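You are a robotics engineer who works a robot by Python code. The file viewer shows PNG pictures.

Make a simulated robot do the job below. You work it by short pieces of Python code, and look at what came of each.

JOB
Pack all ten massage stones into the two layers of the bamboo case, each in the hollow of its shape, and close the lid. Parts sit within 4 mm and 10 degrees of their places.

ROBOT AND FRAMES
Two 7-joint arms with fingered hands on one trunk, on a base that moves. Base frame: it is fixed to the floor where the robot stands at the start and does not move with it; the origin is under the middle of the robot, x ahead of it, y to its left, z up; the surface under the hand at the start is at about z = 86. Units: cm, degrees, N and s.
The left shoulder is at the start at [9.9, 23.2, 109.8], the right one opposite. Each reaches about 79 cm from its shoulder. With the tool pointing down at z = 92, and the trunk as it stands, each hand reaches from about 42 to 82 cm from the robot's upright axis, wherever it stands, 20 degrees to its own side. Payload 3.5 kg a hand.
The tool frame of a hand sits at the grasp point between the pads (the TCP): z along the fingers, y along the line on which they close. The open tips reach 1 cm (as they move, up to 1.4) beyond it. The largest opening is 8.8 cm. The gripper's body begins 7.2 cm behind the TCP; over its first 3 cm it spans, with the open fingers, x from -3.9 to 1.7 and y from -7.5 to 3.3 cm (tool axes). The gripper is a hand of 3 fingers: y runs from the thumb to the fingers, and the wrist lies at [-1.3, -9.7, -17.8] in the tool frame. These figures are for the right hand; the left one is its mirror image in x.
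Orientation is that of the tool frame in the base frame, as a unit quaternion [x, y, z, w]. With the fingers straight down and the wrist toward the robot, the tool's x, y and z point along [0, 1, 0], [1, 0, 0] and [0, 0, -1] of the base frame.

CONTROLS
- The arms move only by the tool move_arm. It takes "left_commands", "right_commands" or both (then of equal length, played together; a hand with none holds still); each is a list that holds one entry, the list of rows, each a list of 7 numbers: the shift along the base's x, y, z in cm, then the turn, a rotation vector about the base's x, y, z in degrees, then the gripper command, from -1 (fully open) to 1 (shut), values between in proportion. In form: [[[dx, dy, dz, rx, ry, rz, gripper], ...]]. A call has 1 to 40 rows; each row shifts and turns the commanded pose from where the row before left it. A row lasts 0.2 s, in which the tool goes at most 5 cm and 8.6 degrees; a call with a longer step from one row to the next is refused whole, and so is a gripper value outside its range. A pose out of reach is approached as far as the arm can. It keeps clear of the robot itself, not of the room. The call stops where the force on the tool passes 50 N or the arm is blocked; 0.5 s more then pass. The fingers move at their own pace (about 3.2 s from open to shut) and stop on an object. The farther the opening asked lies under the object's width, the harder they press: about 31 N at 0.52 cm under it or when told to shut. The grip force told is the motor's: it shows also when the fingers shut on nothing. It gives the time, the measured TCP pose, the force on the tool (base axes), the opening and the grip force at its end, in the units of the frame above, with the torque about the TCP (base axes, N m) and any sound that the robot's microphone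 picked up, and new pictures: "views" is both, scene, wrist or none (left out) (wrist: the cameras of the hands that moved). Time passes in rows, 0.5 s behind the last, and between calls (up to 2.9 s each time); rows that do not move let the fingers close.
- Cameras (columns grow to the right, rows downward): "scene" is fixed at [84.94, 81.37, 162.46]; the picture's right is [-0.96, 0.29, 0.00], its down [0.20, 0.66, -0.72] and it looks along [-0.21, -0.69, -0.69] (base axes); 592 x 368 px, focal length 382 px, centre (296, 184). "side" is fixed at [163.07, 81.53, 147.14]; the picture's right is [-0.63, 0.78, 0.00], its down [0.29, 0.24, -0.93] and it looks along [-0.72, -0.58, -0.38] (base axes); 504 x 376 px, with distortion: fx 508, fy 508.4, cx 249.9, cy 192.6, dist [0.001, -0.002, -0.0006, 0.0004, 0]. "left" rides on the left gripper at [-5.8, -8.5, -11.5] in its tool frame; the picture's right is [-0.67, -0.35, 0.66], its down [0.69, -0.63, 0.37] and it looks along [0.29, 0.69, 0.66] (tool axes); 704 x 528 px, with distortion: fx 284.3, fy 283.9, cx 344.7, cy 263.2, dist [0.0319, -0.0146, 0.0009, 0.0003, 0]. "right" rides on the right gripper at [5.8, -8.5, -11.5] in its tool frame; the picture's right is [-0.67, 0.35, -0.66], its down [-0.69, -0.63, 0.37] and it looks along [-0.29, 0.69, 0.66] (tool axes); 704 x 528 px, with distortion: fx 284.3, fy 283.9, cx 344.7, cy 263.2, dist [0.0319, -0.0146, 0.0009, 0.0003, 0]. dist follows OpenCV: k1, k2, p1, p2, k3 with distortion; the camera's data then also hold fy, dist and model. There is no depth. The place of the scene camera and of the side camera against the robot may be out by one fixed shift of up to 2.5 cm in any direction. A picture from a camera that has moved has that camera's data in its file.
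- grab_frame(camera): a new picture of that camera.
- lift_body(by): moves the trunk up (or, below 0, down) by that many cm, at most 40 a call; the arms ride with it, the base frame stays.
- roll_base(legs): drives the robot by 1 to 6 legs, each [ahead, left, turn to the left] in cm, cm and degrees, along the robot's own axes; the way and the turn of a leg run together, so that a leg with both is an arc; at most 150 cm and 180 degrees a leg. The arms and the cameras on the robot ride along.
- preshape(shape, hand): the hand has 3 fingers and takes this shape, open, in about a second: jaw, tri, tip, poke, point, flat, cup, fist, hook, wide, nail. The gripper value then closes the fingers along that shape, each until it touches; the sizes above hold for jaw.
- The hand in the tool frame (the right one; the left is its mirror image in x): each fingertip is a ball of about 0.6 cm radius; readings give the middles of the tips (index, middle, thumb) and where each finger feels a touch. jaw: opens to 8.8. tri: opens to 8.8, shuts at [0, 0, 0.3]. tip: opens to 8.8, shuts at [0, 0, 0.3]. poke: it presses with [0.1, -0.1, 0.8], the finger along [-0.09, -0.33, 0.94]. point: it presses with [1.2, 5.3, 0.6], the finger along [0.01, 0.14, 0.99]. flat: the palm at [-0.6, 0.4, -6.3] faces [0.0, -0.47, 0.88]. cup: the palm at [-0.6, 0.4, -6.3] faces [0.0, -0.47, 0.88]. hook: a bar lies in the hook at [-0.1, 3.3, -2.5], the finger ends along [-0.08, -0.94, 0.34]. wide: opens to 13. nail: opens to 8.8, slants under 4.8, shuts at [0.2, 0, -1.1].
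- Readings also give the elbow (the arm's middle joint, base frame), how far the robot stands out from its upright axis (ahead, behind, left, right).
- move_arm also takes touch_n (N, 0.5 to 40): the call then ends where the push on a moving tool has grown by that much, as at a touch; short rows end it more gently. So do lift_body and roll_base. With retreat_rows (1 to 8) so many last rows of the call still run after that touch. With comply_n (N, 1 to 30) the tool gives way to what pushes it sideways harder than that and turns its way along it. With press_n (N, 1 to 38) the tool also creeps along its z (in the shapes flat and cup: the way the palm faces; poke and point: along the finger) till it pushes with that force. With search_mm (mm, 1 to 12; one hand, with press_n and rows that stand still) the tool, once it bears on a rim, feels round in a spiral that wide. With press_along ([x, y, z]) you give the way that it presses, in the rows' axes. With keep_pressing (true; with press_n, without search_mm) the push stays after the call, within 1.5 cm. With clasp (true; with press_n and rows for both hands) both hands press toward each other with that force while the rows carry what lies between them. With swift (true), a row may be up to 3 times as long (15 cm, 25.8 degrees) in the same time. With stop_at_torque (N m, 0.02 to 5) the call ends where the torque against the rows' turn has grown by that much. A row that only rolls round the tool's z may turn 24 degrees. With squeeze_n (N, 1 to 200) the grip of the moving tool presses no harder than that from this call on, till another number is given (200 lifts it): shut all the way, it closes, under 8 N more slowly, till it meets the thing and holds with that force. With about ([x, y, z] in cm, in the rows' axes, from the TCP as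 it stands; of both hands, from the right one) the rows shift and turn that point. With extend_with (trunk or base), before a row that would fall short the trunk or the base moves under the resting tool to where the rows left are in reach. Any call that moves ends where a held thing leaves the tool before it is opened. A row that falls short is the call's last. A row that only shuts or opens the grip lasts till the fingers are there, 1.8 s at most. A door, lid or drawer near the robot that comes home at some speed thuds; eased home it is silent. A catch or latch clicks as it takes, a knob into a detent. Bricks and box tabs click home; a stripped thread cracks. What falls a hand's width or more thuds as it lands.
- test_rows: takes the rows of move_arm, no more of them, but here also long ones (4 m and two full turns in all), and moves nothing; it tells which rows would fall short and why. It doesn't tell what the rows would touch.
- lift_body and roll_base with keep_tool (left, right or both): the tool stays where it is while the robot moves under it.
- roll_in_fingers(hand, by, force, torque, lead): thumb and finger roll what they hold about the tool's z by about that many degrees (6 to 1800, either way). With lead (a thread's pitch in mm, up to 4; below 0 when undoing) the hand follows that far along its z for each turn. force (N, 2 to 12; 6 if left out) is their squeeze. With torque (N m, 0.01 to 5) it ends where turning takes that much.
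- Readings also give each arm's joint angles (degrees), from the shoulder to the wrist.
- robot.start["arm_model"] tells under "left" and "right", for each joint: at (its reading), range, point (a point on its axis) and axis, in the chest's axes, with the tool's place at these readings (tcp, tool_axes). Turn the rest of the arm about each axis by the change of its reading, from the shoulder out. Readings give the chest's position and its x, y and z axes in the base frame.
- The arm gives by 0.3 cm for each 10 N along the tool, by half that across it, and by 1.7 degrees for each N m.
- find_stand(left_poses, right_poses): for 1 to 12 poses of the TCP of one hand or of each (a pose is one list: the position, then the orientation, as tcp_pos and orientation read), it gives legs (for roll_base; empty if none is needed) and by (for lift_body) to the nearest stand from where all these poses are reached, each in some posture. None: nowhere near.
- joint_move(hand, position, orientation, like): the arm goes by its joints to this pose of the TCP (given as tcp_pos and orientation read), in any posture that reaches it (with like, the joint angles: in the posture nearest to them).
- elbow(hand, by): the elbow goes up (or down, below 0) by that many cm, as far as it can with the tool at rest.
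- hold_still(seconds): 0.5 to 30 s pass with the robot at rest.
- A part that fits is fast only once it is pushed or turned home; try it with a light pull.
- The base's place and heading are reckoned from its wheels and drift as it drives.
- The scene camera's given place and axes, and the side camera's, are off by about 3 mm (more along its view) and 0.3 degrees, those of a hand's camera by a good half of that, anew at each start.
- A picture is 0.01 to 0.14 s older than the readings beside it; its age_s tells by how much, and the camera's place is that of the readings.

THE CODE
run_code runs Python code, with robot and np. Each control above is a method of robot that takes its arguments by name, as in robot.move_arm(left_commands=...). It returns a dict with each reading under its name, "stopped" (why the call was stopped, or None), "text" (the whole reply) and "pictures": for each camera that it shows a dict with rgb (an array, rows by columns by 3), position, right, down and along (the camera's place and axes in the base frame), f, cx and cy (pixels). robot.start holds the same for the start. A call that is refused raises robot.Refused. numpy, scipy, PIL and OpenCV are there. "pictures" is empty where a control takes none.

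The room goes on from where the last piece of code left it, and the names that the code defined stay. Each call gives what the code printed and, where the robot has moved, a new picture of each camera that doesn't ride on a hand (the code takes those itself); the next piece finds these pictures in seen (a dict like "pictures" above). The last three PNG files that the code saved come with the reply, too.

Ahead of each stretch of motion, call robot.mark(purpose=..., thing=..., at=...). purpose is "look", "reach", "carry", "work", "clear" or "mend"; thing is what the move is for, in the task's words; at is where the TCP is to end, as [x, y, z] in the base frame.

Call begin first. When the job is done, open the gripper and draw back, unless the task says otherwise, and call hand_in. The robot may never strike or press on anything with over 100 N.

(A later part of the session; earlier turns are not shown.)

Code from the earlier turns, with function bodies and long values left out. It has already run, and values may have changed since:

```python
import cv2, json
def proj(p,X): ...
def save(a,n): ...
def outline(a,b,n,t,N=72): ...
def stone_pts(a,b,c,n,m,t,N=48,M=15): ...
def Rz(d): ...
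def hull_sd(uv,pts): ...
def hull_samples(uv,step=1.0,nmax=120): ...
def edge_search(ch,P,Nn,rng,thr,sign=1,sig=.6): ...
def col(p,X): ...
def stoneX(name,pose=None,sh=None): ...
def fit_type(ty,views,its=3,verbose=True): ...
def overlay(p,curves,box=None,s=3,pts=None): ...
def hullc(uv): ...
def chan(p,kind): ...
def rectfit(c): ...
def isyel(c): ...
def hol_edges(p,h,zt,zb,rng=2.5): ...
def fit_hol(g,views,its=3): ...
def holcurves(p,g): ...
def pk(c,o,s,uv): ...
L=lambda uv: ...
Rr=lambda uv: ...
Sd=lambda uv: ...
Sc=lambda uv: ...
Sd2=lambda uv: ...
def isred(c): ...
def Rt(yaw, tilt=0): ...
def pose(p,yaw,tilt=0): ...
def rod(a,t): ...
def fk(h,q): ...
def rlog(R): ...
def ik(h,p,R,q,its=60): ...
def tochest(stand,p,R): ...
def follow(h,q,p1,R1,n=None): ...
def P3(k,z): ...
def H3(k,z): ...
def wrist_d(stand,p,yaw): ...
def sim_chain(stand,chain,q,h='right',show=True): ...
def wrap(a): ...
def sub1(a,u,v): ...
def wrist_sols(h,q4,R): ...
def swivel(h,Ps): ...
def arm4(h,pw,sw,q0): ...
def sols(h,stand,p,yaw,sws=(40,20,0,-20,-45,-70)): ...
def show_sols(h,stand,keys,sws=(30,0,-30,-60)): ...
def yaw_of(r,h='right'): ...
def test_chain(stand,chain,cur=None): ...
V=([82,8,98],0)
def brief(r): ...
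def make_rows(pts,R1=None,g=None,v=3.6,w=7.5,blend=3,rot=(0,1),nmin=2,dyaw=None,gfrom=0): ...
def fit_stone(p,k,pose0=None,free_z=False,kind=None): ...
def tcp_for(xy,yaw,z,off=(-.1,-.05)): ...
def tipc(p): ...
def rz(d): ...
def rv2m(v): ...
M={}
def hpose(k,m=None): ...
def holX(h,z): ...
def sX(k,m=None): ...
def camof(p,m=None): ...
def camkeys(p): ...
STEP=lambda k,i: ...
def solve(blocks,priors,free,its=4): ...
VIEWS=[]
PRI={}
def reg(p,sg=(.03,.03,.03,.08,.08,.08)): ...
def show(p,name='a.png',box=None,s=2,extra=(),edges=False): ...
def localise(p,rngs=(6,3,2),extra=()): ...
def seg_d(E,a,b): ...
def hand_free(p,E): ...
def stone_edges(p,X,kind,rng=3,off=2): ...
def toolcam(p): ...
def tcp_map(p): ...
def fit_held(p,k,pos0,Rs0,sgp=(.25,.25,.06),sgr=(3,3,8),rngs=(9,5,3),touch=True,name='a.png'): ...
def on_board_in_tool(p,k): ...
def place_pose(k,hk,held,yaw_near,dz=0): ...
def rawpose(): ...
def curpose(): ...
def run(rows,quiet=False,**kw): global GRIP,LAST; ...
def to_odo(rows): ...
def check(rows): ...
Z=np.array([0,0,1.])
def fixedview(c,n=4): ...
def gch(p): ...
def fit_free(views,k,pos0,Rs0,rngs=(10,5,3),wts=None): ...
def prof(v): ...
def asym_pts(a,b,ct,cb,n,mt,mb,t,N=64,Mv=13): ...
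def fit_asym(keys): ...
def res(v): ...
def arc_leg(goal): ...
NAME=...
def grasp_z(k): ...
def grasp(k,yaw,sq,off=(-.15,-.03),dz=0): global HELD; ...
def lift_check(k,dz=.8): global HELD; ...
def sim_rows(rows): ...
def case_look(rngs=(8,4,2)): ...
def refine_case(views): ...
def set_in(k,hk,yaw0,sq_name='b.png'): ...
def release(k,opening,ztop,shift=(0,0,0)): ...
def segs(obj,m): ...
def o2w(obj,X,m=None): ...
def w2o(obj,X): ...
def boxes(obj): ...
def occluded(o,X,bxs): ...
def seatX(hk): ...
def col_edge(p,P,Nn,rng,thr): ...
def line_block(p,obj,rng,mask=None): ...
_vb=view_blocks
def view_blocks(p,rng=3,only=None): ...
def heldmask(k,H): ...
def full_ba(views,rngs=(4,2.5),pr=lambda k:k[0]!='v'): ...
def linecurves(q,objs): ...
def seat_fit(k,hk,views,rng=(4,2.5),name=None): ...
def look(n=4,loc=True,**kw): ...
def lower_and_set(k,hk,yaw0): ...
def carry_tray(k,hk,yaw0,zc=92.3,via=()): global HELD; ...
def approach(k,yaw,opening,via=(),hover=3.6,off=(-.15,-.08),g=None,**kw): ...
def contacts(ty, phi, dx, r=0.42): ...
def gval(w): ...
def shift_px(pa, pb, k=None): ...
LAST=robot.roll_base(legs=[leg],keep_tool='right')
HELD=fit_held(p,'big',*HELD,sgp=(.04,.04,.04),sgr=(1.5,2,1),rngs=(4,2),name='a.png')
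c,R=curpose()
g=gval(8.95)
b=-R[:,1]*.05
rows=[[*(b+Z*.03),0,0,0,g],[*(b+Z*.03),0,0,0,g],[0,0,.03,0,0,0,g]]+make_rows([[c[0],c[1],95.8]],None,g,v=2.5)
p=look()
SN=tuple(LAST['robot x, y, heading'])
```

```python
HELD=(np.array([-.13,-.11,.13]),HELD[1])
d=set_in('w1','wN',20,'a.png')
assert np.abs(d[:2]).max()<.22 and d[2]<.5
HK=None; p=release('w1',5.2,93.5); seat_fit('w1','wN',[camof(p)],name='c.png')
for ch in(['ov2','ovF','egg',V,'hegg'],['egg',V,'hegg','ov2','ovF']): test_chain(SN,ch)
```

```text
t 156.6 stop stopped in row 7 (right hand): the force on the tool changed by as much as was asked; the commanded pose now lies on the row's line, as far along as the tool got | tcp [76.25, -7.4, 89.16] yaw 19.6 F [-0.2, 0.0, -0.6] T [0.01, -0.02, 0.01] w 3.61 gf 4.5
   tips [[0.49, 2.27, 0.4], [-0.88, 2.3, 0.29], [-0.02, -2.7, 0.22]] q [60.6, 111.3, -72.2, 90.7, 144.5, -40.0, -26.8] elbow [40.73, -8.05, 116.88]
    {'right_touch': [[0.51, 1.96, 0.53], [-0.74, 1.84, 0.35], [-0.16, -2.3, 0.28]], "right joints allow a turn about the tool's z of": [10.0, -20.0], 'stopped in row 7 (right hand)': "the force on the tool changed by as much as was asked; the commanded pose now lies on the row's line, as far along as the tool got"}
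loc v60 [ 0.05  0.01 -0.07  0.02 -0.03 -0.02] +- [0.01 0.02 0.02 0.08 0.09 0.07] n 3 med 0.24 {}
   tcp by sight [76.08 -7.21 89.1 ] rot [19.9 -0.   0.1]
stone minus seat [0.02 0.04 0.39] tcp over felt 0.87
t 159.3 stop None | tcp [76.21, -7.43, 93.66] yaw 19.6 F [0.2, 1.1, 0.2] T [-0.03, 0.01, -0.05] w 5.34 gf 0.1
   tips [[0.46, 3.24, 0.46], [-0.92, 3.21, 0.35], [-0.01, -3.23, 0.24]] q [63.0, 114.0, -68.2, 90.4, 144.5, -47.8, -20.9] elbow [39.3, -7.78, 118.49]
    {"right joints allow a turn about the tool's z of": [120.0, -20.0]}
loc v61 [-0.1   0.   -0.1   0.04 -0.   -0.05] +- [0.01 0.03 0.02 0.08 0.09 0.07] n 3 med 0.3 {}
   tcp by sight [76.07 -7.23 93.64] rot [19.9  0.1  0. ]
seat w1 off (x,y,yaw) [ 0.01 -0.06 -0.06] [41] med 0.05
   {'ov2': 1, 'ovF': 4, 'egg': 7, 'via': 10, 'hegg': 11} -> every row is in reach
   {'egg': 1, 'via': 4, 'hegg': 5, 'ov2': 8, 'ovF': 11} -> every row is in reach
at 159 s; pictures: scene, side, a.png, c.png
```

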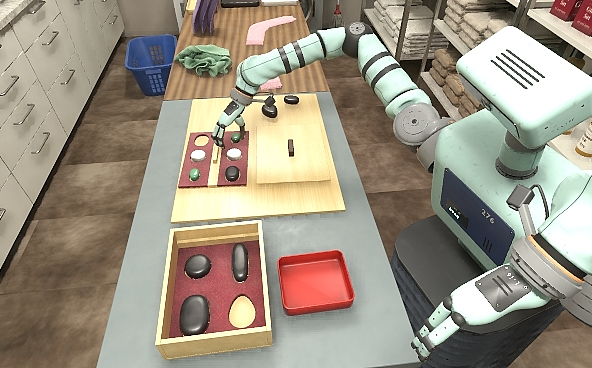

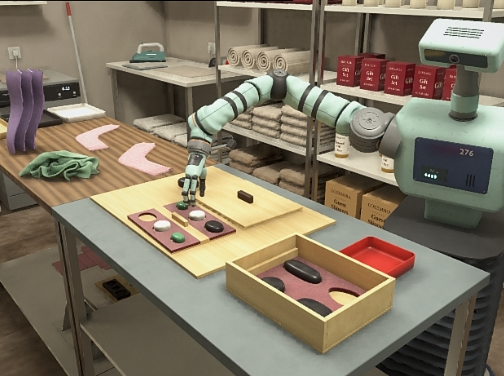

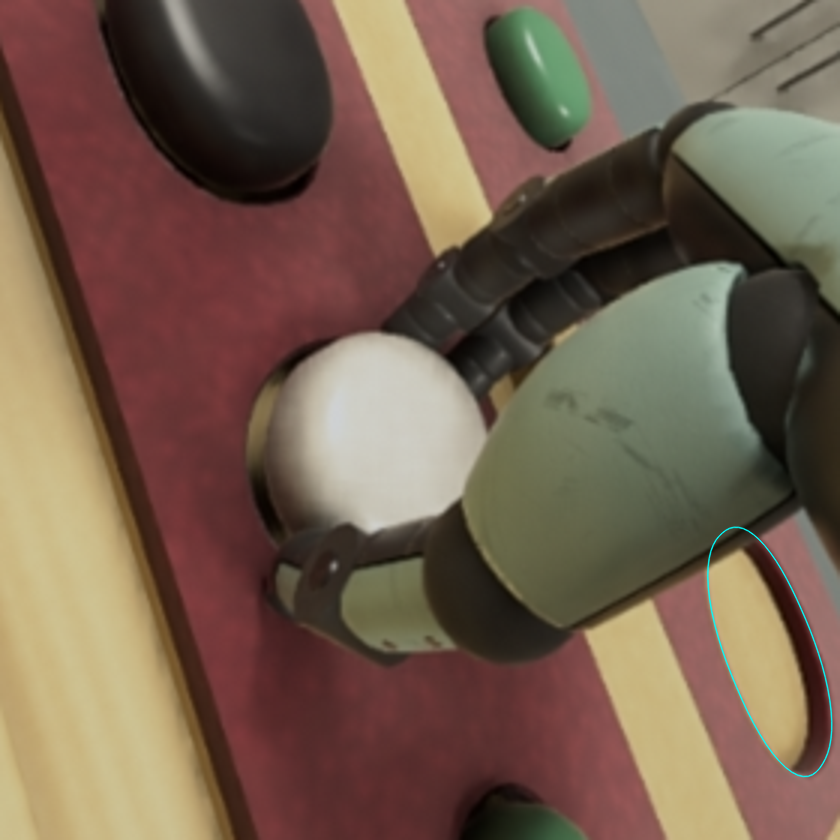

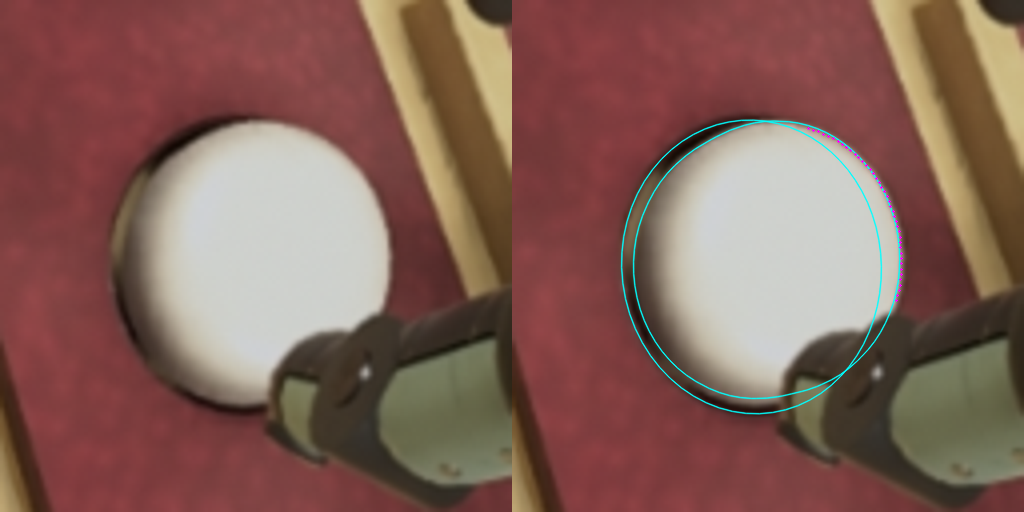

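```python
approach('ov2',M['s_ov2'][2]-90,5.5,via=[[52.5,-30.3,94]],blend=2,w=8)
grasp('ov2',M['s_ov2'][2]-90,5,dz=.02); HK='ov2'
```

```text
t 164.2 stop None | tcp [50.87, -32.19, 92.05] yaw -121.8 F [-0.4, -0.4, -0.4] T [0.03, 0.03, 0.02] w 5.54 gf 0.1
   tips [[0.51, 3.33, 0.36], [-0.93, 3.25, 0.29], [0.03, -3.42, 0.37]] q [3.6, 132.1, -58.6, 82.3, 128.6, -57.9, 117.8] elbow [40.48, -3.77, 124.99]
    {"right joints allow a turn about the tool's z of": [40.0, -140.0]}
loc v62 [-0.18 -0.04  0.03 -0.    0.02  0.07] +- [0.01 0.02 0.05 0.12 0.12 0.11] n 2 med 0.22 {'s_ov2': array([ 50.68, -32.13, -32.58])}
   tcp by sight [ 50.74 -32.21  92.05] rot [-121.5   -0.2   -0.2]
t 167.2 stop None | tcp [50.81, -32.45, 88.35] yaw -122.9 F [0.7, 0.6, -0.1] T [0.02, -0.01, 0.0] w 3.42 gf 5.3
   tips [[0.48, 2.16, 0.44], [-0.87, 2.21, 0.27], [-0.03, -2.69, 0.22]] q [0.6, 127.3, -55.4, 81.4, 123.9, -56.7, 122.9] elbow [40.41, -5.38, 123.37]
    {'right_touch': [[0.52, 1.76, 0.4], [-0.89, 1.72, 0.26], [-0.11, -2.16, 0.15]], "right joints allow a turn about the tool's z of": [40.0, -50.0]}
loc v63 [-0.17 -0.01  0.08  0.02 -0.03  0.04] +- [0.01 0.02 0.06 0.12 0.12 0.12] n 1 med 0.5 {}
   tcp by sight [ 50.81 -32.37  88.39] rot [-122.5   -0.     0. ]
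held ov2 pos [-0.23 -0.19  0.19] change [ 0.   -0.05  0.    0.2  -0.17  1.39] +- [0.02 0.03 0.05 0.93 0.95 2.26] n 58 med 0.18 euler in level tool [88.5  0.2  0.2]
at 167 s; pictures: scene, side, c.png, a.png
```

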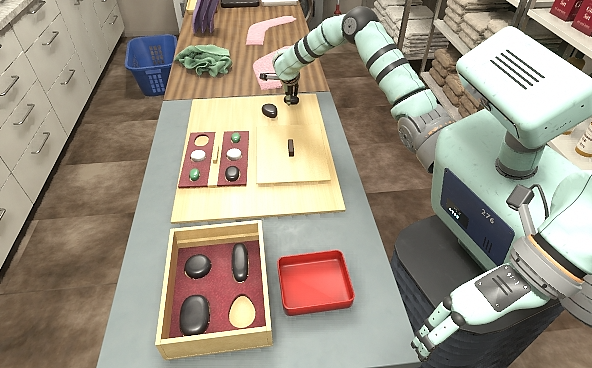

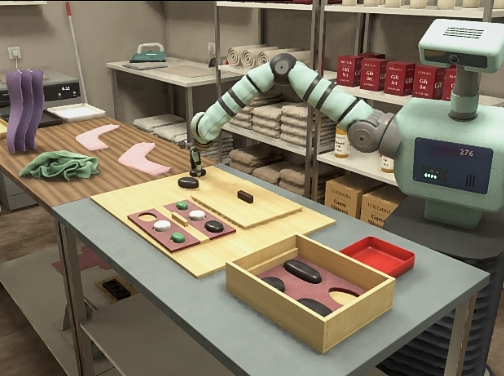

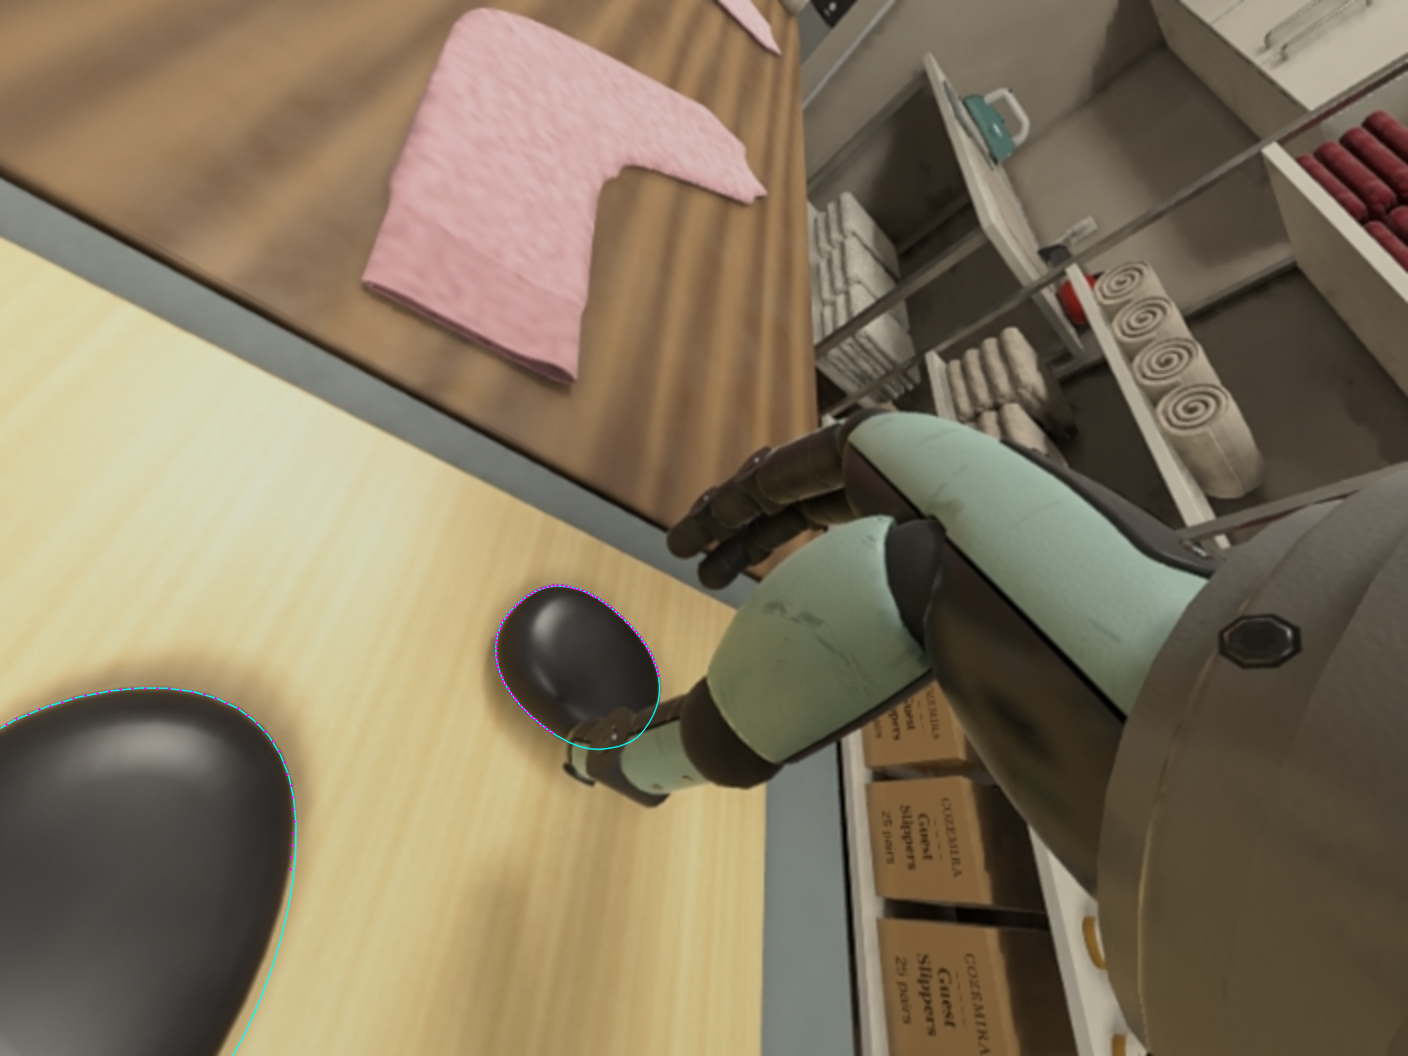

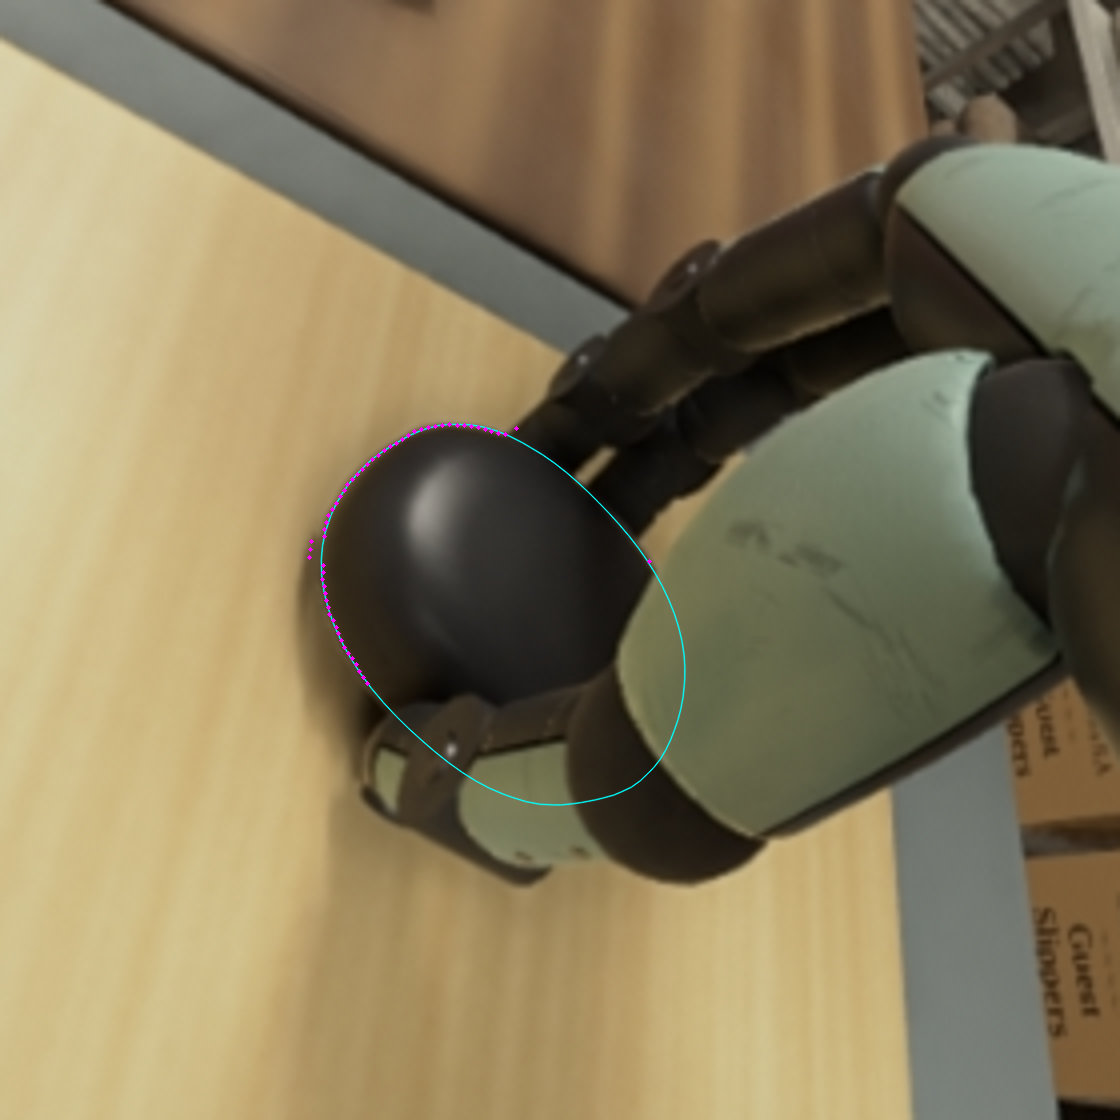

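```python
carry_tray('ov2','ovF',-14,zc=92.5)
d=set_in('ov2','ovF',-14,'a.png')
assert np.abs(d[:2]).max()<.22 and d[2]<.48
HK=None; p=release('ov2',4.9,93.5); seat_fit('ov2','ovF',[camof(p)],name='c.png')
for ch in(['egg',V,'hegg','tray','htray'],): test_chain(SN,ch)
```

```text
t 171.8 stop None | tcp [84.66, -17.91, 89.98] yaw -12.9 F [0.5, 0.5, -0.9] T [-0.02, 0.0, -0.01] w 3.41 gf 5.4
   tips [[0.48, 2.16, 0.44], [-0.87, 2.21, 0.27], [-0.04, -2.55, 0.15]] q [45.1, 86.8, -28.3, 57.2, 105.8, -63.5, 16.5] elbow [47.58, -7.44, 107.34]
    {'right_touch': [[0.45, 1.71, 0.43], [-0.93, 1.72, 0.27], [-0.06, -2.2, 0.22]], "right joints allow a turn about the tool's z of": [90.0, -30.0]}
loc v64 [-0.02 -0.06 -0.06  0.07 -0.06 -0.17] +- [0.01 0.02 0.03 0.11 0.11 0.08] n 2 med 0.35 {}
   tcp by sight [ 84.55 -17.68  90.07] rot [-12.6   0.1  -0. ]
err [0.01 0.06 1.29]
held ov2 pos [-0.21 -0.2   0.2 ] change [ 0.02 -0.02  0.01  0.59 -0.27 -0.17] +- [0.01 0.02 0.03 1.31 1.29 1.27] n 41 med 0.21 euler in level tool [88.7  0.5  0.8]
t 173.8 stop stopped in row 6 (right hand): the force on the tool changed by as much as was asked; the commanded pose now lies on the row's line, as far along as the tool got | tcp [84.7, -17.95, 89.05] yaw -13.1 F [1.5, 0.2, 0.4] T [0.0, -0.04, -0.01] w 3.29 gf 5.3
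   tips [[0.48, 2.16, 0.44], [-0.9, 2.09, 0.38], [-0.03, -2.66, 0.14]] q [44.5, 86.0, -28.2, 56.4, 105.4, -62.4, 15.6] elbow [47.75, -7.14, 106.96]
    {'right_touch': [[0.52, 1.79, 0.49], [-0.82, 1.68, 0.4], [0.04, -2.15, 0.31]], "right joints allow a turn about the tool's z of": [90.0, -30.0], 'stopped in row 6 (right hand)': "the force on the tool changed by as much as was asked; the commanded pose now lies on the row's line, as far along as the tool got"}
loc v65 [-0.06 -0.03 -0.04 -0.02 -0.   -0.02] +- [0.01 0.04 0.03 0.11 0.11 0.08] n 1 med 0.31 {}
   tcp by sight [ 84.54 -17.79  89.1 ] rot [-12.6   0.1   0. ]
stone minus seat [-0.01 -0.03  0.32] tcp over felt 0.87
t 176.4 stop None | tcp [84.7, -18.03, 93.58] yaw -13.1 F [0.2, -0.8, 0.4] T [-0.01, 0.01, -0.04] w 4.9 gf 0.1
   tips [[0.53, 3.08, 0.42], [-0.88, 2.89, 0.38], [0.06, -3.14, 0.28]] q [48.9, 88.3, -27.5, 56.3, 107.2, -69.1, 17.8] elbow [47.64, -7.37, 108.79]
    {"right joints allow a turn about the tool's z of": [90.0, -30.0]}
loc v66 [-0.04 -0.05 -0.13 -0.05  0.02 -0.01] +- [0.02 0.03 0.03 0.1  0.11 0.08] n 1 med 0.37 {}
   tcp by sight [ 84.56 -17.79  93.59] rot [-12.6   0.2   0. ]
seat ov2 off (x,y,yaw) [-0.12  0.04  1.42] [29] med 0.08
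   {'egg': 1, 'via': 4, 'hegg': 5, 'tray': 8, 'htray': 11} -> every row is in reach
at 176 s; pictures: scene, side, b.png, a.png, c.png
```

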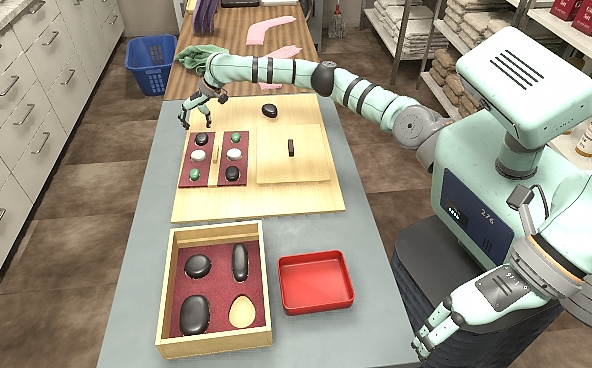

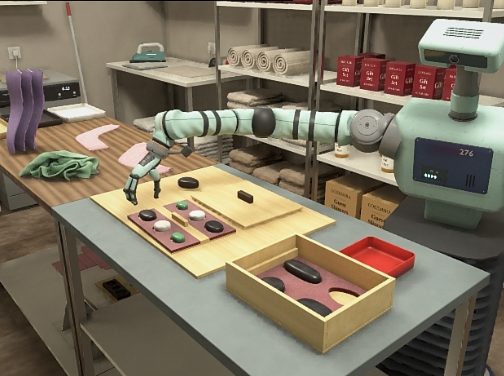

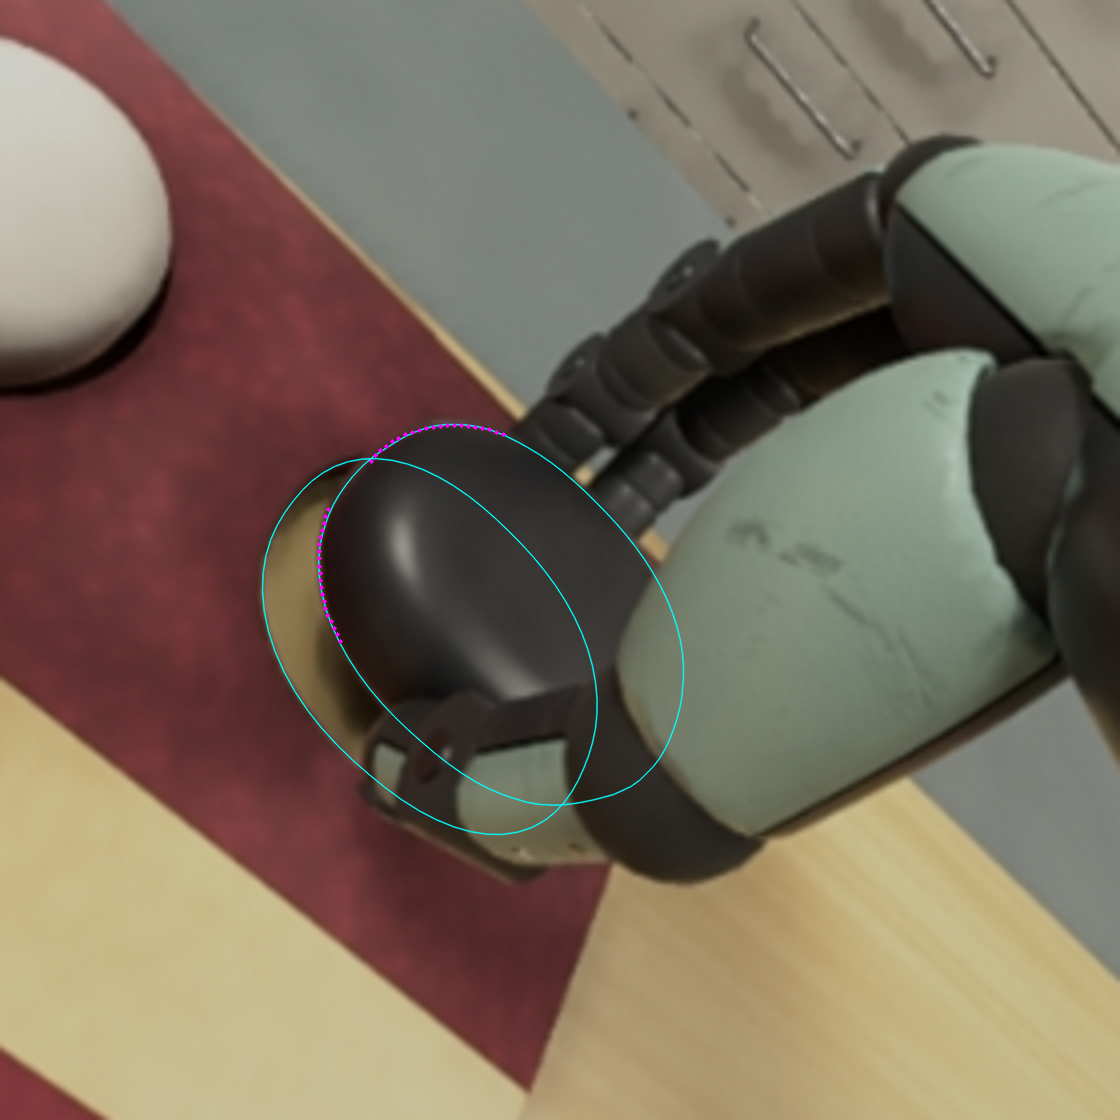

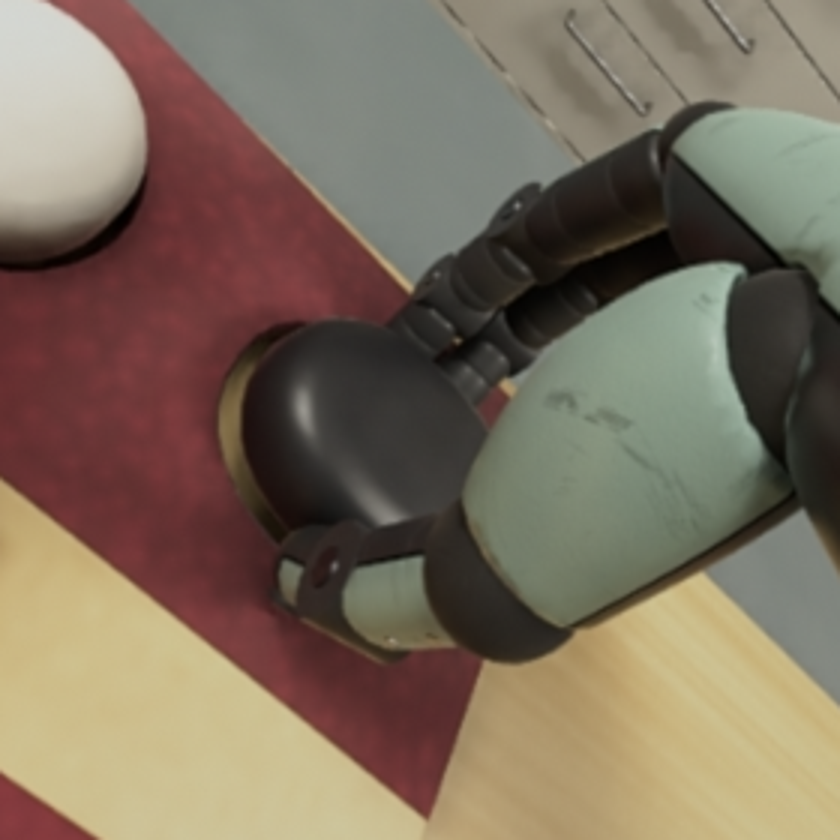

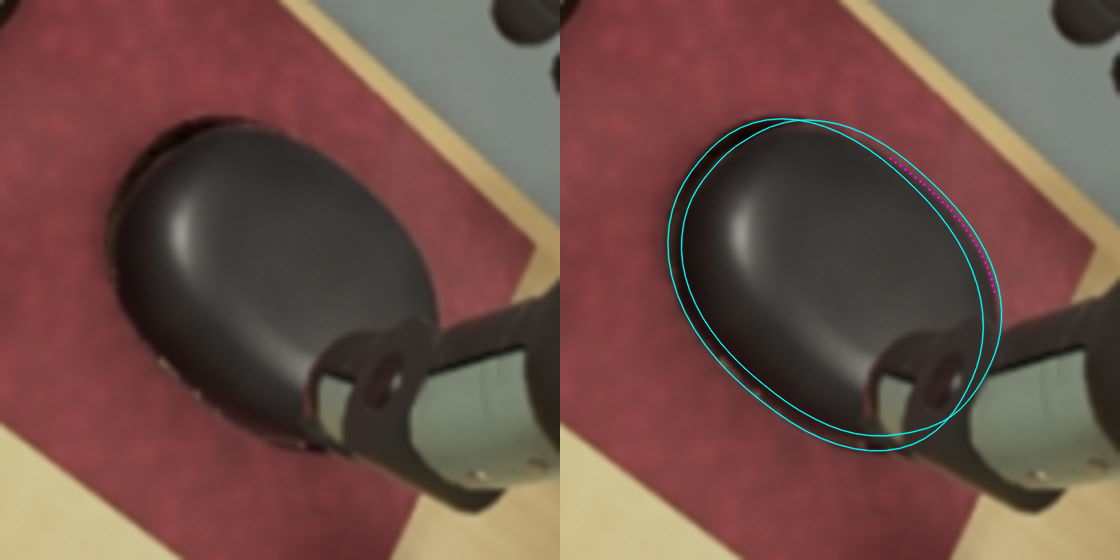

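```python
print(curpose())
print({k:np.round(v,2) for k,v in M.items() if k in ('s_egg','sh_egg','hs_egg','tray','case','lid','tg','cg','lg','zb','he','stC')})
p=fixedview('scene'); 
from PIL import Image
Image.fromarray(p['rgb']).resize((1184,736)).save('a.png')
```

```text
(array([ 84.56, -17.79,  93.59]), array([[ 0.22,  0.98, -0.  ],
       [ 0.98, -0.22,  0.  ],
       [ 0.  , -0.  , -1.  ]]))
{'s_egg': array([ 59.74, -27.07, 106.46]), 'sh_egg': array([3.59, 2.5 , 1.35, 2.08, 3.92, 0.17]), 'zb': array([87.17]), 'he': array([-0.15,  0.07, -0.05,  0.13,  0.02, -0.08]), 'tray': array([ 81.14,  -8.69, -13.95,  88.23,   0.68]), 'case': array([87.44, 35.05, -9.74, 87.94,  0.96]), 'hs_egg': array([3.79, 2.64, 2.02, 0.19]), 'cg': array([10.41, 13.43,  9.52, 12.55,  5.3 , 11.72,  1.84]), 'tg': array([ 9.28, 12.31,  1.28,  0.5 ,  3.45,  1.55]), 'lid': array([ 59.25,  -4.54, -13.24,  88.27]), 'lg': array([10.34, 13.37,  0.6 ,  2.95,  2.3 ]), 'stC': array([-0.24,  0.12,  0.27])}
at 176 s; pictures: a.png
```

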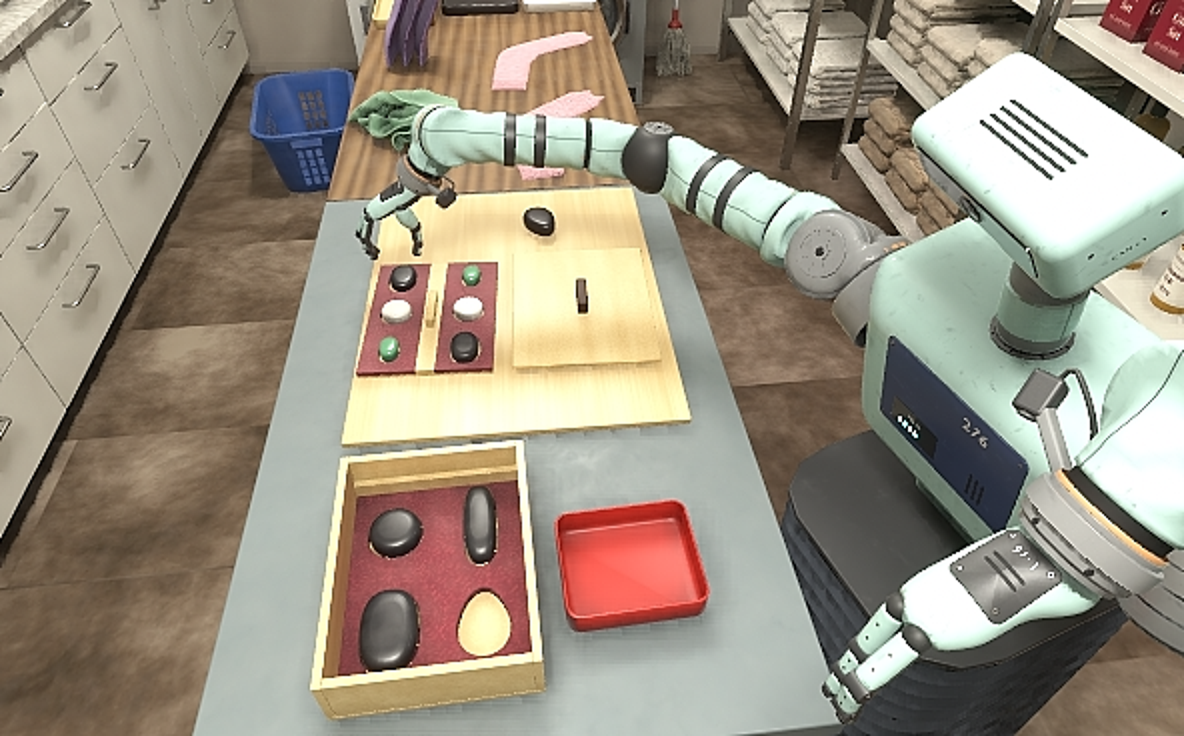

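```python
print(hpose('egg'))
```

```text
(array([ 83.75,  41.59, -99.74,   3.79,   2.64,   2.02,   0.19]), np.float64(87.93639980493647), np.float64(86.9808000151763))
at 176 s; pictures: none, as the robot has not moved
```

```python
yaw=M['s_egg'][2]-180
p=approach('egg',yaw,8.7,off=(-.08,-.08),hover=3.8)
print(M['s_egg'])
```

```text
t 178.9 stop None | tcp [59.93, -27.13, 92.59] yaw -74.0 F [0.6, 0.5, -0.4] T [0.0, 0.01, -0.01] w 8.76 gf 0.0
   tips [[0.49, 4.71, 0.27], [-0.9, 4.86, 0.37], [-0.01, -5.07, 0.11]] q [9.3, 137.6, -58.4, 95.2, 109.8, -27.2, 84.2] elbow [39.55, -1.98, 127.94]
    {"right joints allow a turn about the tool's z of": [80.0, -100.0]}
loc v67 [ 0.02 -0.05  0.07 -0.01 -0.   -0.  ] +- [0.04 0.02 0.05 0.12 0.12 0.11] n 2 med 0.3 {'s_egg': array([ 59.76, -27.02, 106.41])}
   tcp by sight [ 59.76 -26.96  92.64] rot [-73.5  -0.1   0. ]
[ 59.76 -27.02 106.41]
at 179 s; pictures: scene, side, c.png
```

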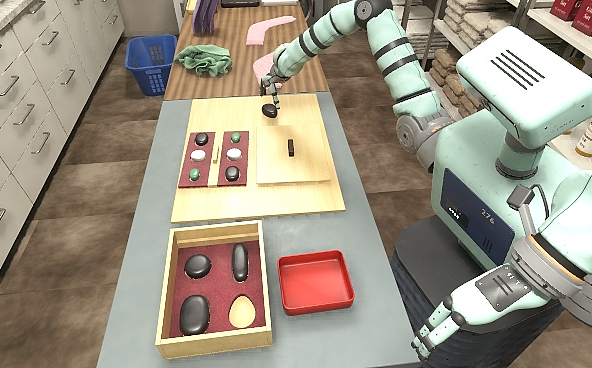

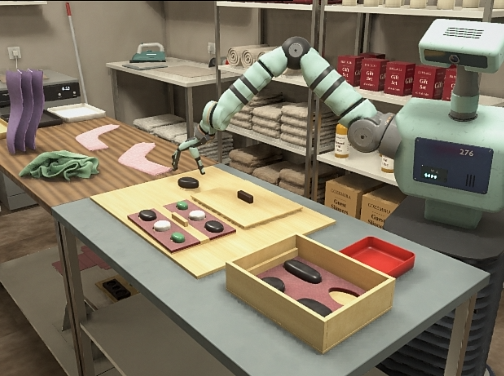

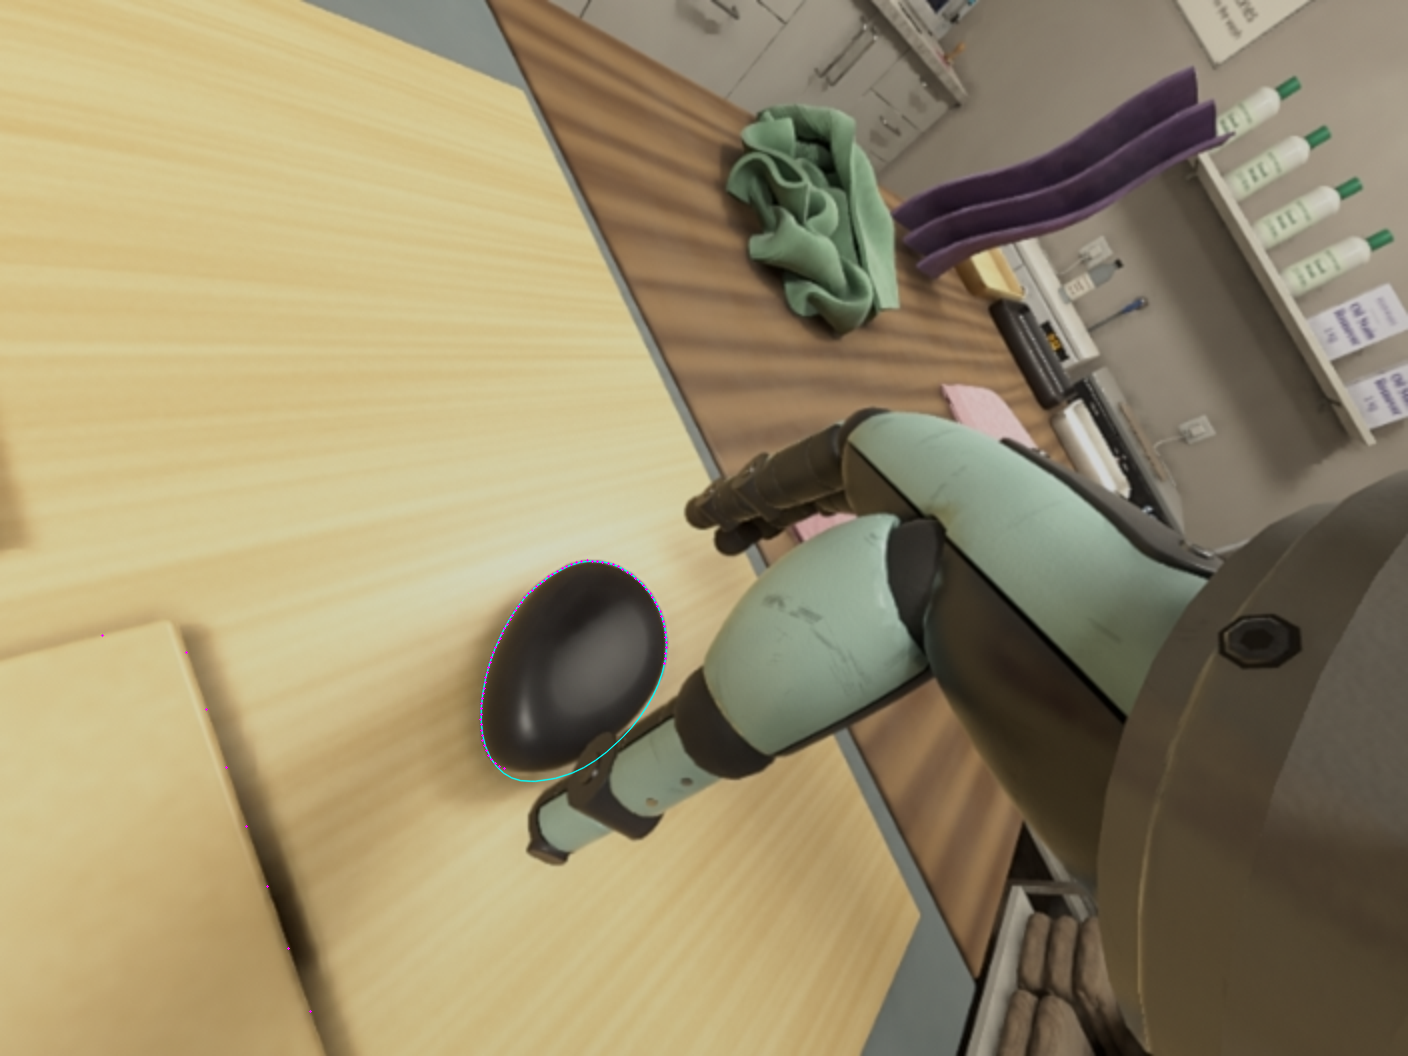

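```python
q=camof(p)
g=(255*(p['rgb']/255.)**.55).astype(np.uint8); q2=dict(p); q2['rgb']=g
save(np.hstack([overlay(q2,[],(220,260,360,410),5),overlay(q2,[hullc(proj(q,sX('egg')))],(220,260,360,410),5)]),'a.png')
print([ (v['id'],'egg' in v['stones']) for v in VIEWS][:80] if isinstance(VIEWS,list) else type(VIEWS))
```

```text
[('v0', True), ('v1', True), ('v2', True), ('v3', True), ('v4', True), ('v5', True), ('v6', True), ('v7', True), ('v8', True), ('v9', True), ('v10', True), ('v11', True), ('v12', True), ('v13', True), ('v14', True), ('v15', True), ('v16', True), ('v17', True), ('v18', True), ('v19', True), ('v20', True), ('v21', True), ('v22', True), ('v23', True), ('v24', True), ('v25', True), ('v26', True), ('v27', True), ('v28', True), ('v29', True), ('v30', True), ('v31', True), ('v32', True), ('v33', True), ('v34', True), ('v35', True), ('v36', True), ('v37', True), ('v38', True), ('v39', True), ('v40', True), ('v41', True), ('v42', True), ('v43', True), ('v44', True), ('v45', True), ('v46', True), ('v47', True), ('v48', True), ('v49', True), ('v50', True), ('v51', True), ('v52', True), ('v53', True), ('v54', True), ('v55', True), ('v56', True), ('v57', True), ('v58', True), ('v59', True), ('v60', True), ('v61', True), ('v62', True), ('v63', True), ('v64', True), ('v65', True), ('v66', True), ('v67', True)]
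at 179 s; pictures: a.png
```

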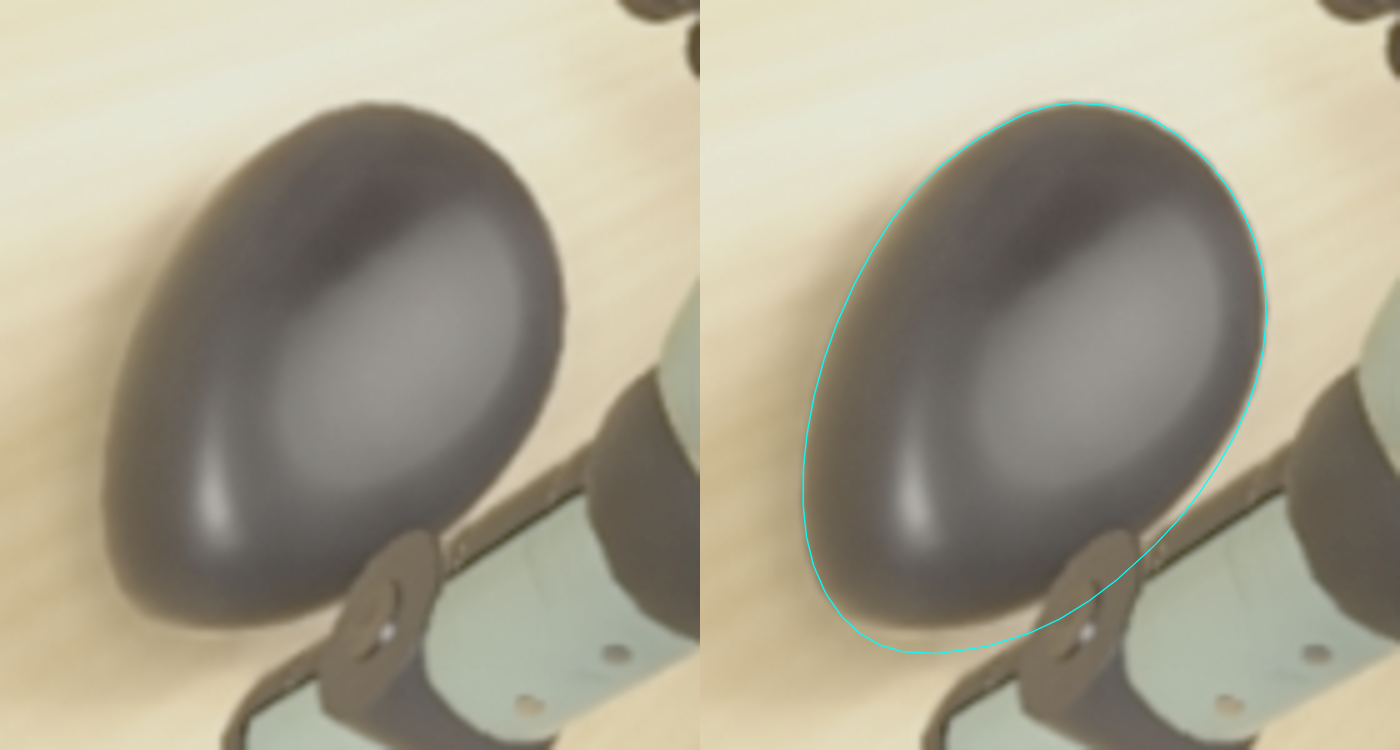

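```python
pe=p
def egg_edges(p,rng):
    q=camof(p); Pp,Nn=hull_samples(proj(q,sX('egg')),1.5,200)
    E,ok=edge_search(p['rgb'][...,0].astype(float),Pp,Nn,rng,4,1,.8)
    o=col(p,E+2.5*Nn); ok&=o[:,0]>130
    # thumb region
    poly=np.array([[283,380],[291,367],[304,361],[312,362],[340,345],[360,420],[270,420]],np.float32)
    ok&=np.array([cv2.pointPolygonTest(poly,(float(e[0]),float(e[1])),False)<0 for e in E])
    return E[ok]
others=[]
for v in VIEWS[:-1]:
    try:
        b=_vb(v,2.5,['egg'])
    except Exception as e: b=[]
    if b: 
        q=camof(v); others.append((v['id'],np.linalg.norm(q['position']-sX('egg').mean(0)).round(0),len(v['edges']),b))
print([(o[0],o[1],o[2]) for o in others])
s0=M['s_egg'].copy(); sh0=M['sh_egg'].copy()
PR=dict(PRI); PR['s_egg']=(s0,(.5,.5,10)); PR['sh_egg']=(sh0,(.3,.3,.3,.3,1.5,.1))
for rng in (8,4,2.5):
    E=egg_edges(pe,rng)
    B=[(camkeys(pe)+['s_egg','sh_egg'],lambda m:hull_sd(proj(camof(pe,m),sX('egg',m)),E)/.7,.4)]+line_block(pe,'lid',3)[0]
    for o in others: B+=[(b[0],b[1],b[2]*.3) for b in o[3]]
    sd,med=solve(B,PR,['s_egg','sh_egg',pe['id']],5)
    print(M['s_egg'].round(2),sd['s_egg'].round(2),M['sh_egg'].round(2),sd['sh_egg'].round(2),M[pe['id']].round(2),med,np.abs(B[0][1](M)).mean())
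q=camof(pe)
save(np.hstack([overlay(q2,[],(220,260,360,410),5,E),overlay(q2,[hullc(proj(q,sX('egg')))],(220,260,360,410),5)]),'a.png')
print({k:M[k].round(2) for k in M if k.startswith('sh_') or k.startswith('hs_')})
```

```text
[('v0', np.float64(133.0), 50), ('v1', np.float64(160.0), 51), ('v2', np.float64(66.0), 26), ('v3', np.float64(44.0), 120), ('v4', np.float64(29.0), 103), ('v5', np.float64(24.0), 18), ('v10', np.float64(17.0), 52), ('v11', np.float64(18.0), 81), ('v12', np.float64(17.0), 84), ('v13', np.float64(18.0), 93), ('v41', np.float64(16.0), 24), ('v62', np.float64(15.0), 38), ('v63', np.float64(12.0), 32)]
[ 59.75 -27.07 105.7 ] [0.01 0.01 0.31] [3.58 2.48 1.34 2.1  4.1  0.18] [0.01 0.01 0.01 0.02 0.2  0.01] [-0.   -0.04  0.13  0.   -0.    0.02] 0.5311197324381283 0.7934952496681845
[ 59.76 -27.08 105.34] [0.01 0.01 0.35] [3.57 2.47 1.34 2.09 4.1  0.18] [0.01 0.01 0.02 0.02 0.2  0.01] [-0.   -0.04  0.13  0.   -0.    0.03] 0.5334010887600584 0.6897112356053103
[ 59.79 -27.08 103.72] [0.01 0.01 0.38] [3.57 2.48 1.35 2.04 3.93 0.2 ] [0.01 0.01 0.01 0.02 0.19 0.01] [-0.01 -0.04  0.13  0.   -0.    0.03] 0.4734123668463083 0.36590919065447775
{'sh_long': array([4.94, 1.78, 1.33, 2.8 , 3.86, 0.  ]), 'sh_ov': array([2.77, 1.97, 1.03, 2.31, 3.84, 0.  ]), 'sh_w': array([2.12, 2.12, 1.03, 2.  , 3.9 , 0.  ]), 'sh_g': array([ 1.97,  1.25,  1.03,  2.35,  3.88, -0.  ]), 'sh_round': array([2.86, 2.86, 1.33, 2.02, 3.8 , 0.  ]), 'sh_big': array([4.34, 2.86, 1.33, 2.51, 3.88, 0.  ]), 'sh_egg': array([3.57, 2.48, 1.35, 2.04, 3.93, 0.2 ]), 'hs_long': array([5.2 , 1.94, 2.78, 0.01]), 'hs_egg': array([3.79, 2.64, 2.02, 0.19]), 'hs_round': array([3.1 , 3.05, 1.96, 0.02]), 'hs_big': array([4.58, 3.06, 2.47, 0.  ]), 'hs_ov': array([ 2.98,  2.2 ,  2.27, -0.01]), 'hs_w': array([ 2.33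,  2.34,  2.  , -0.01]), 'hs_g': array([ 2.16,  1.5 ,  2.32, -0.  ])}
at 179 s; pictures: a.png
```

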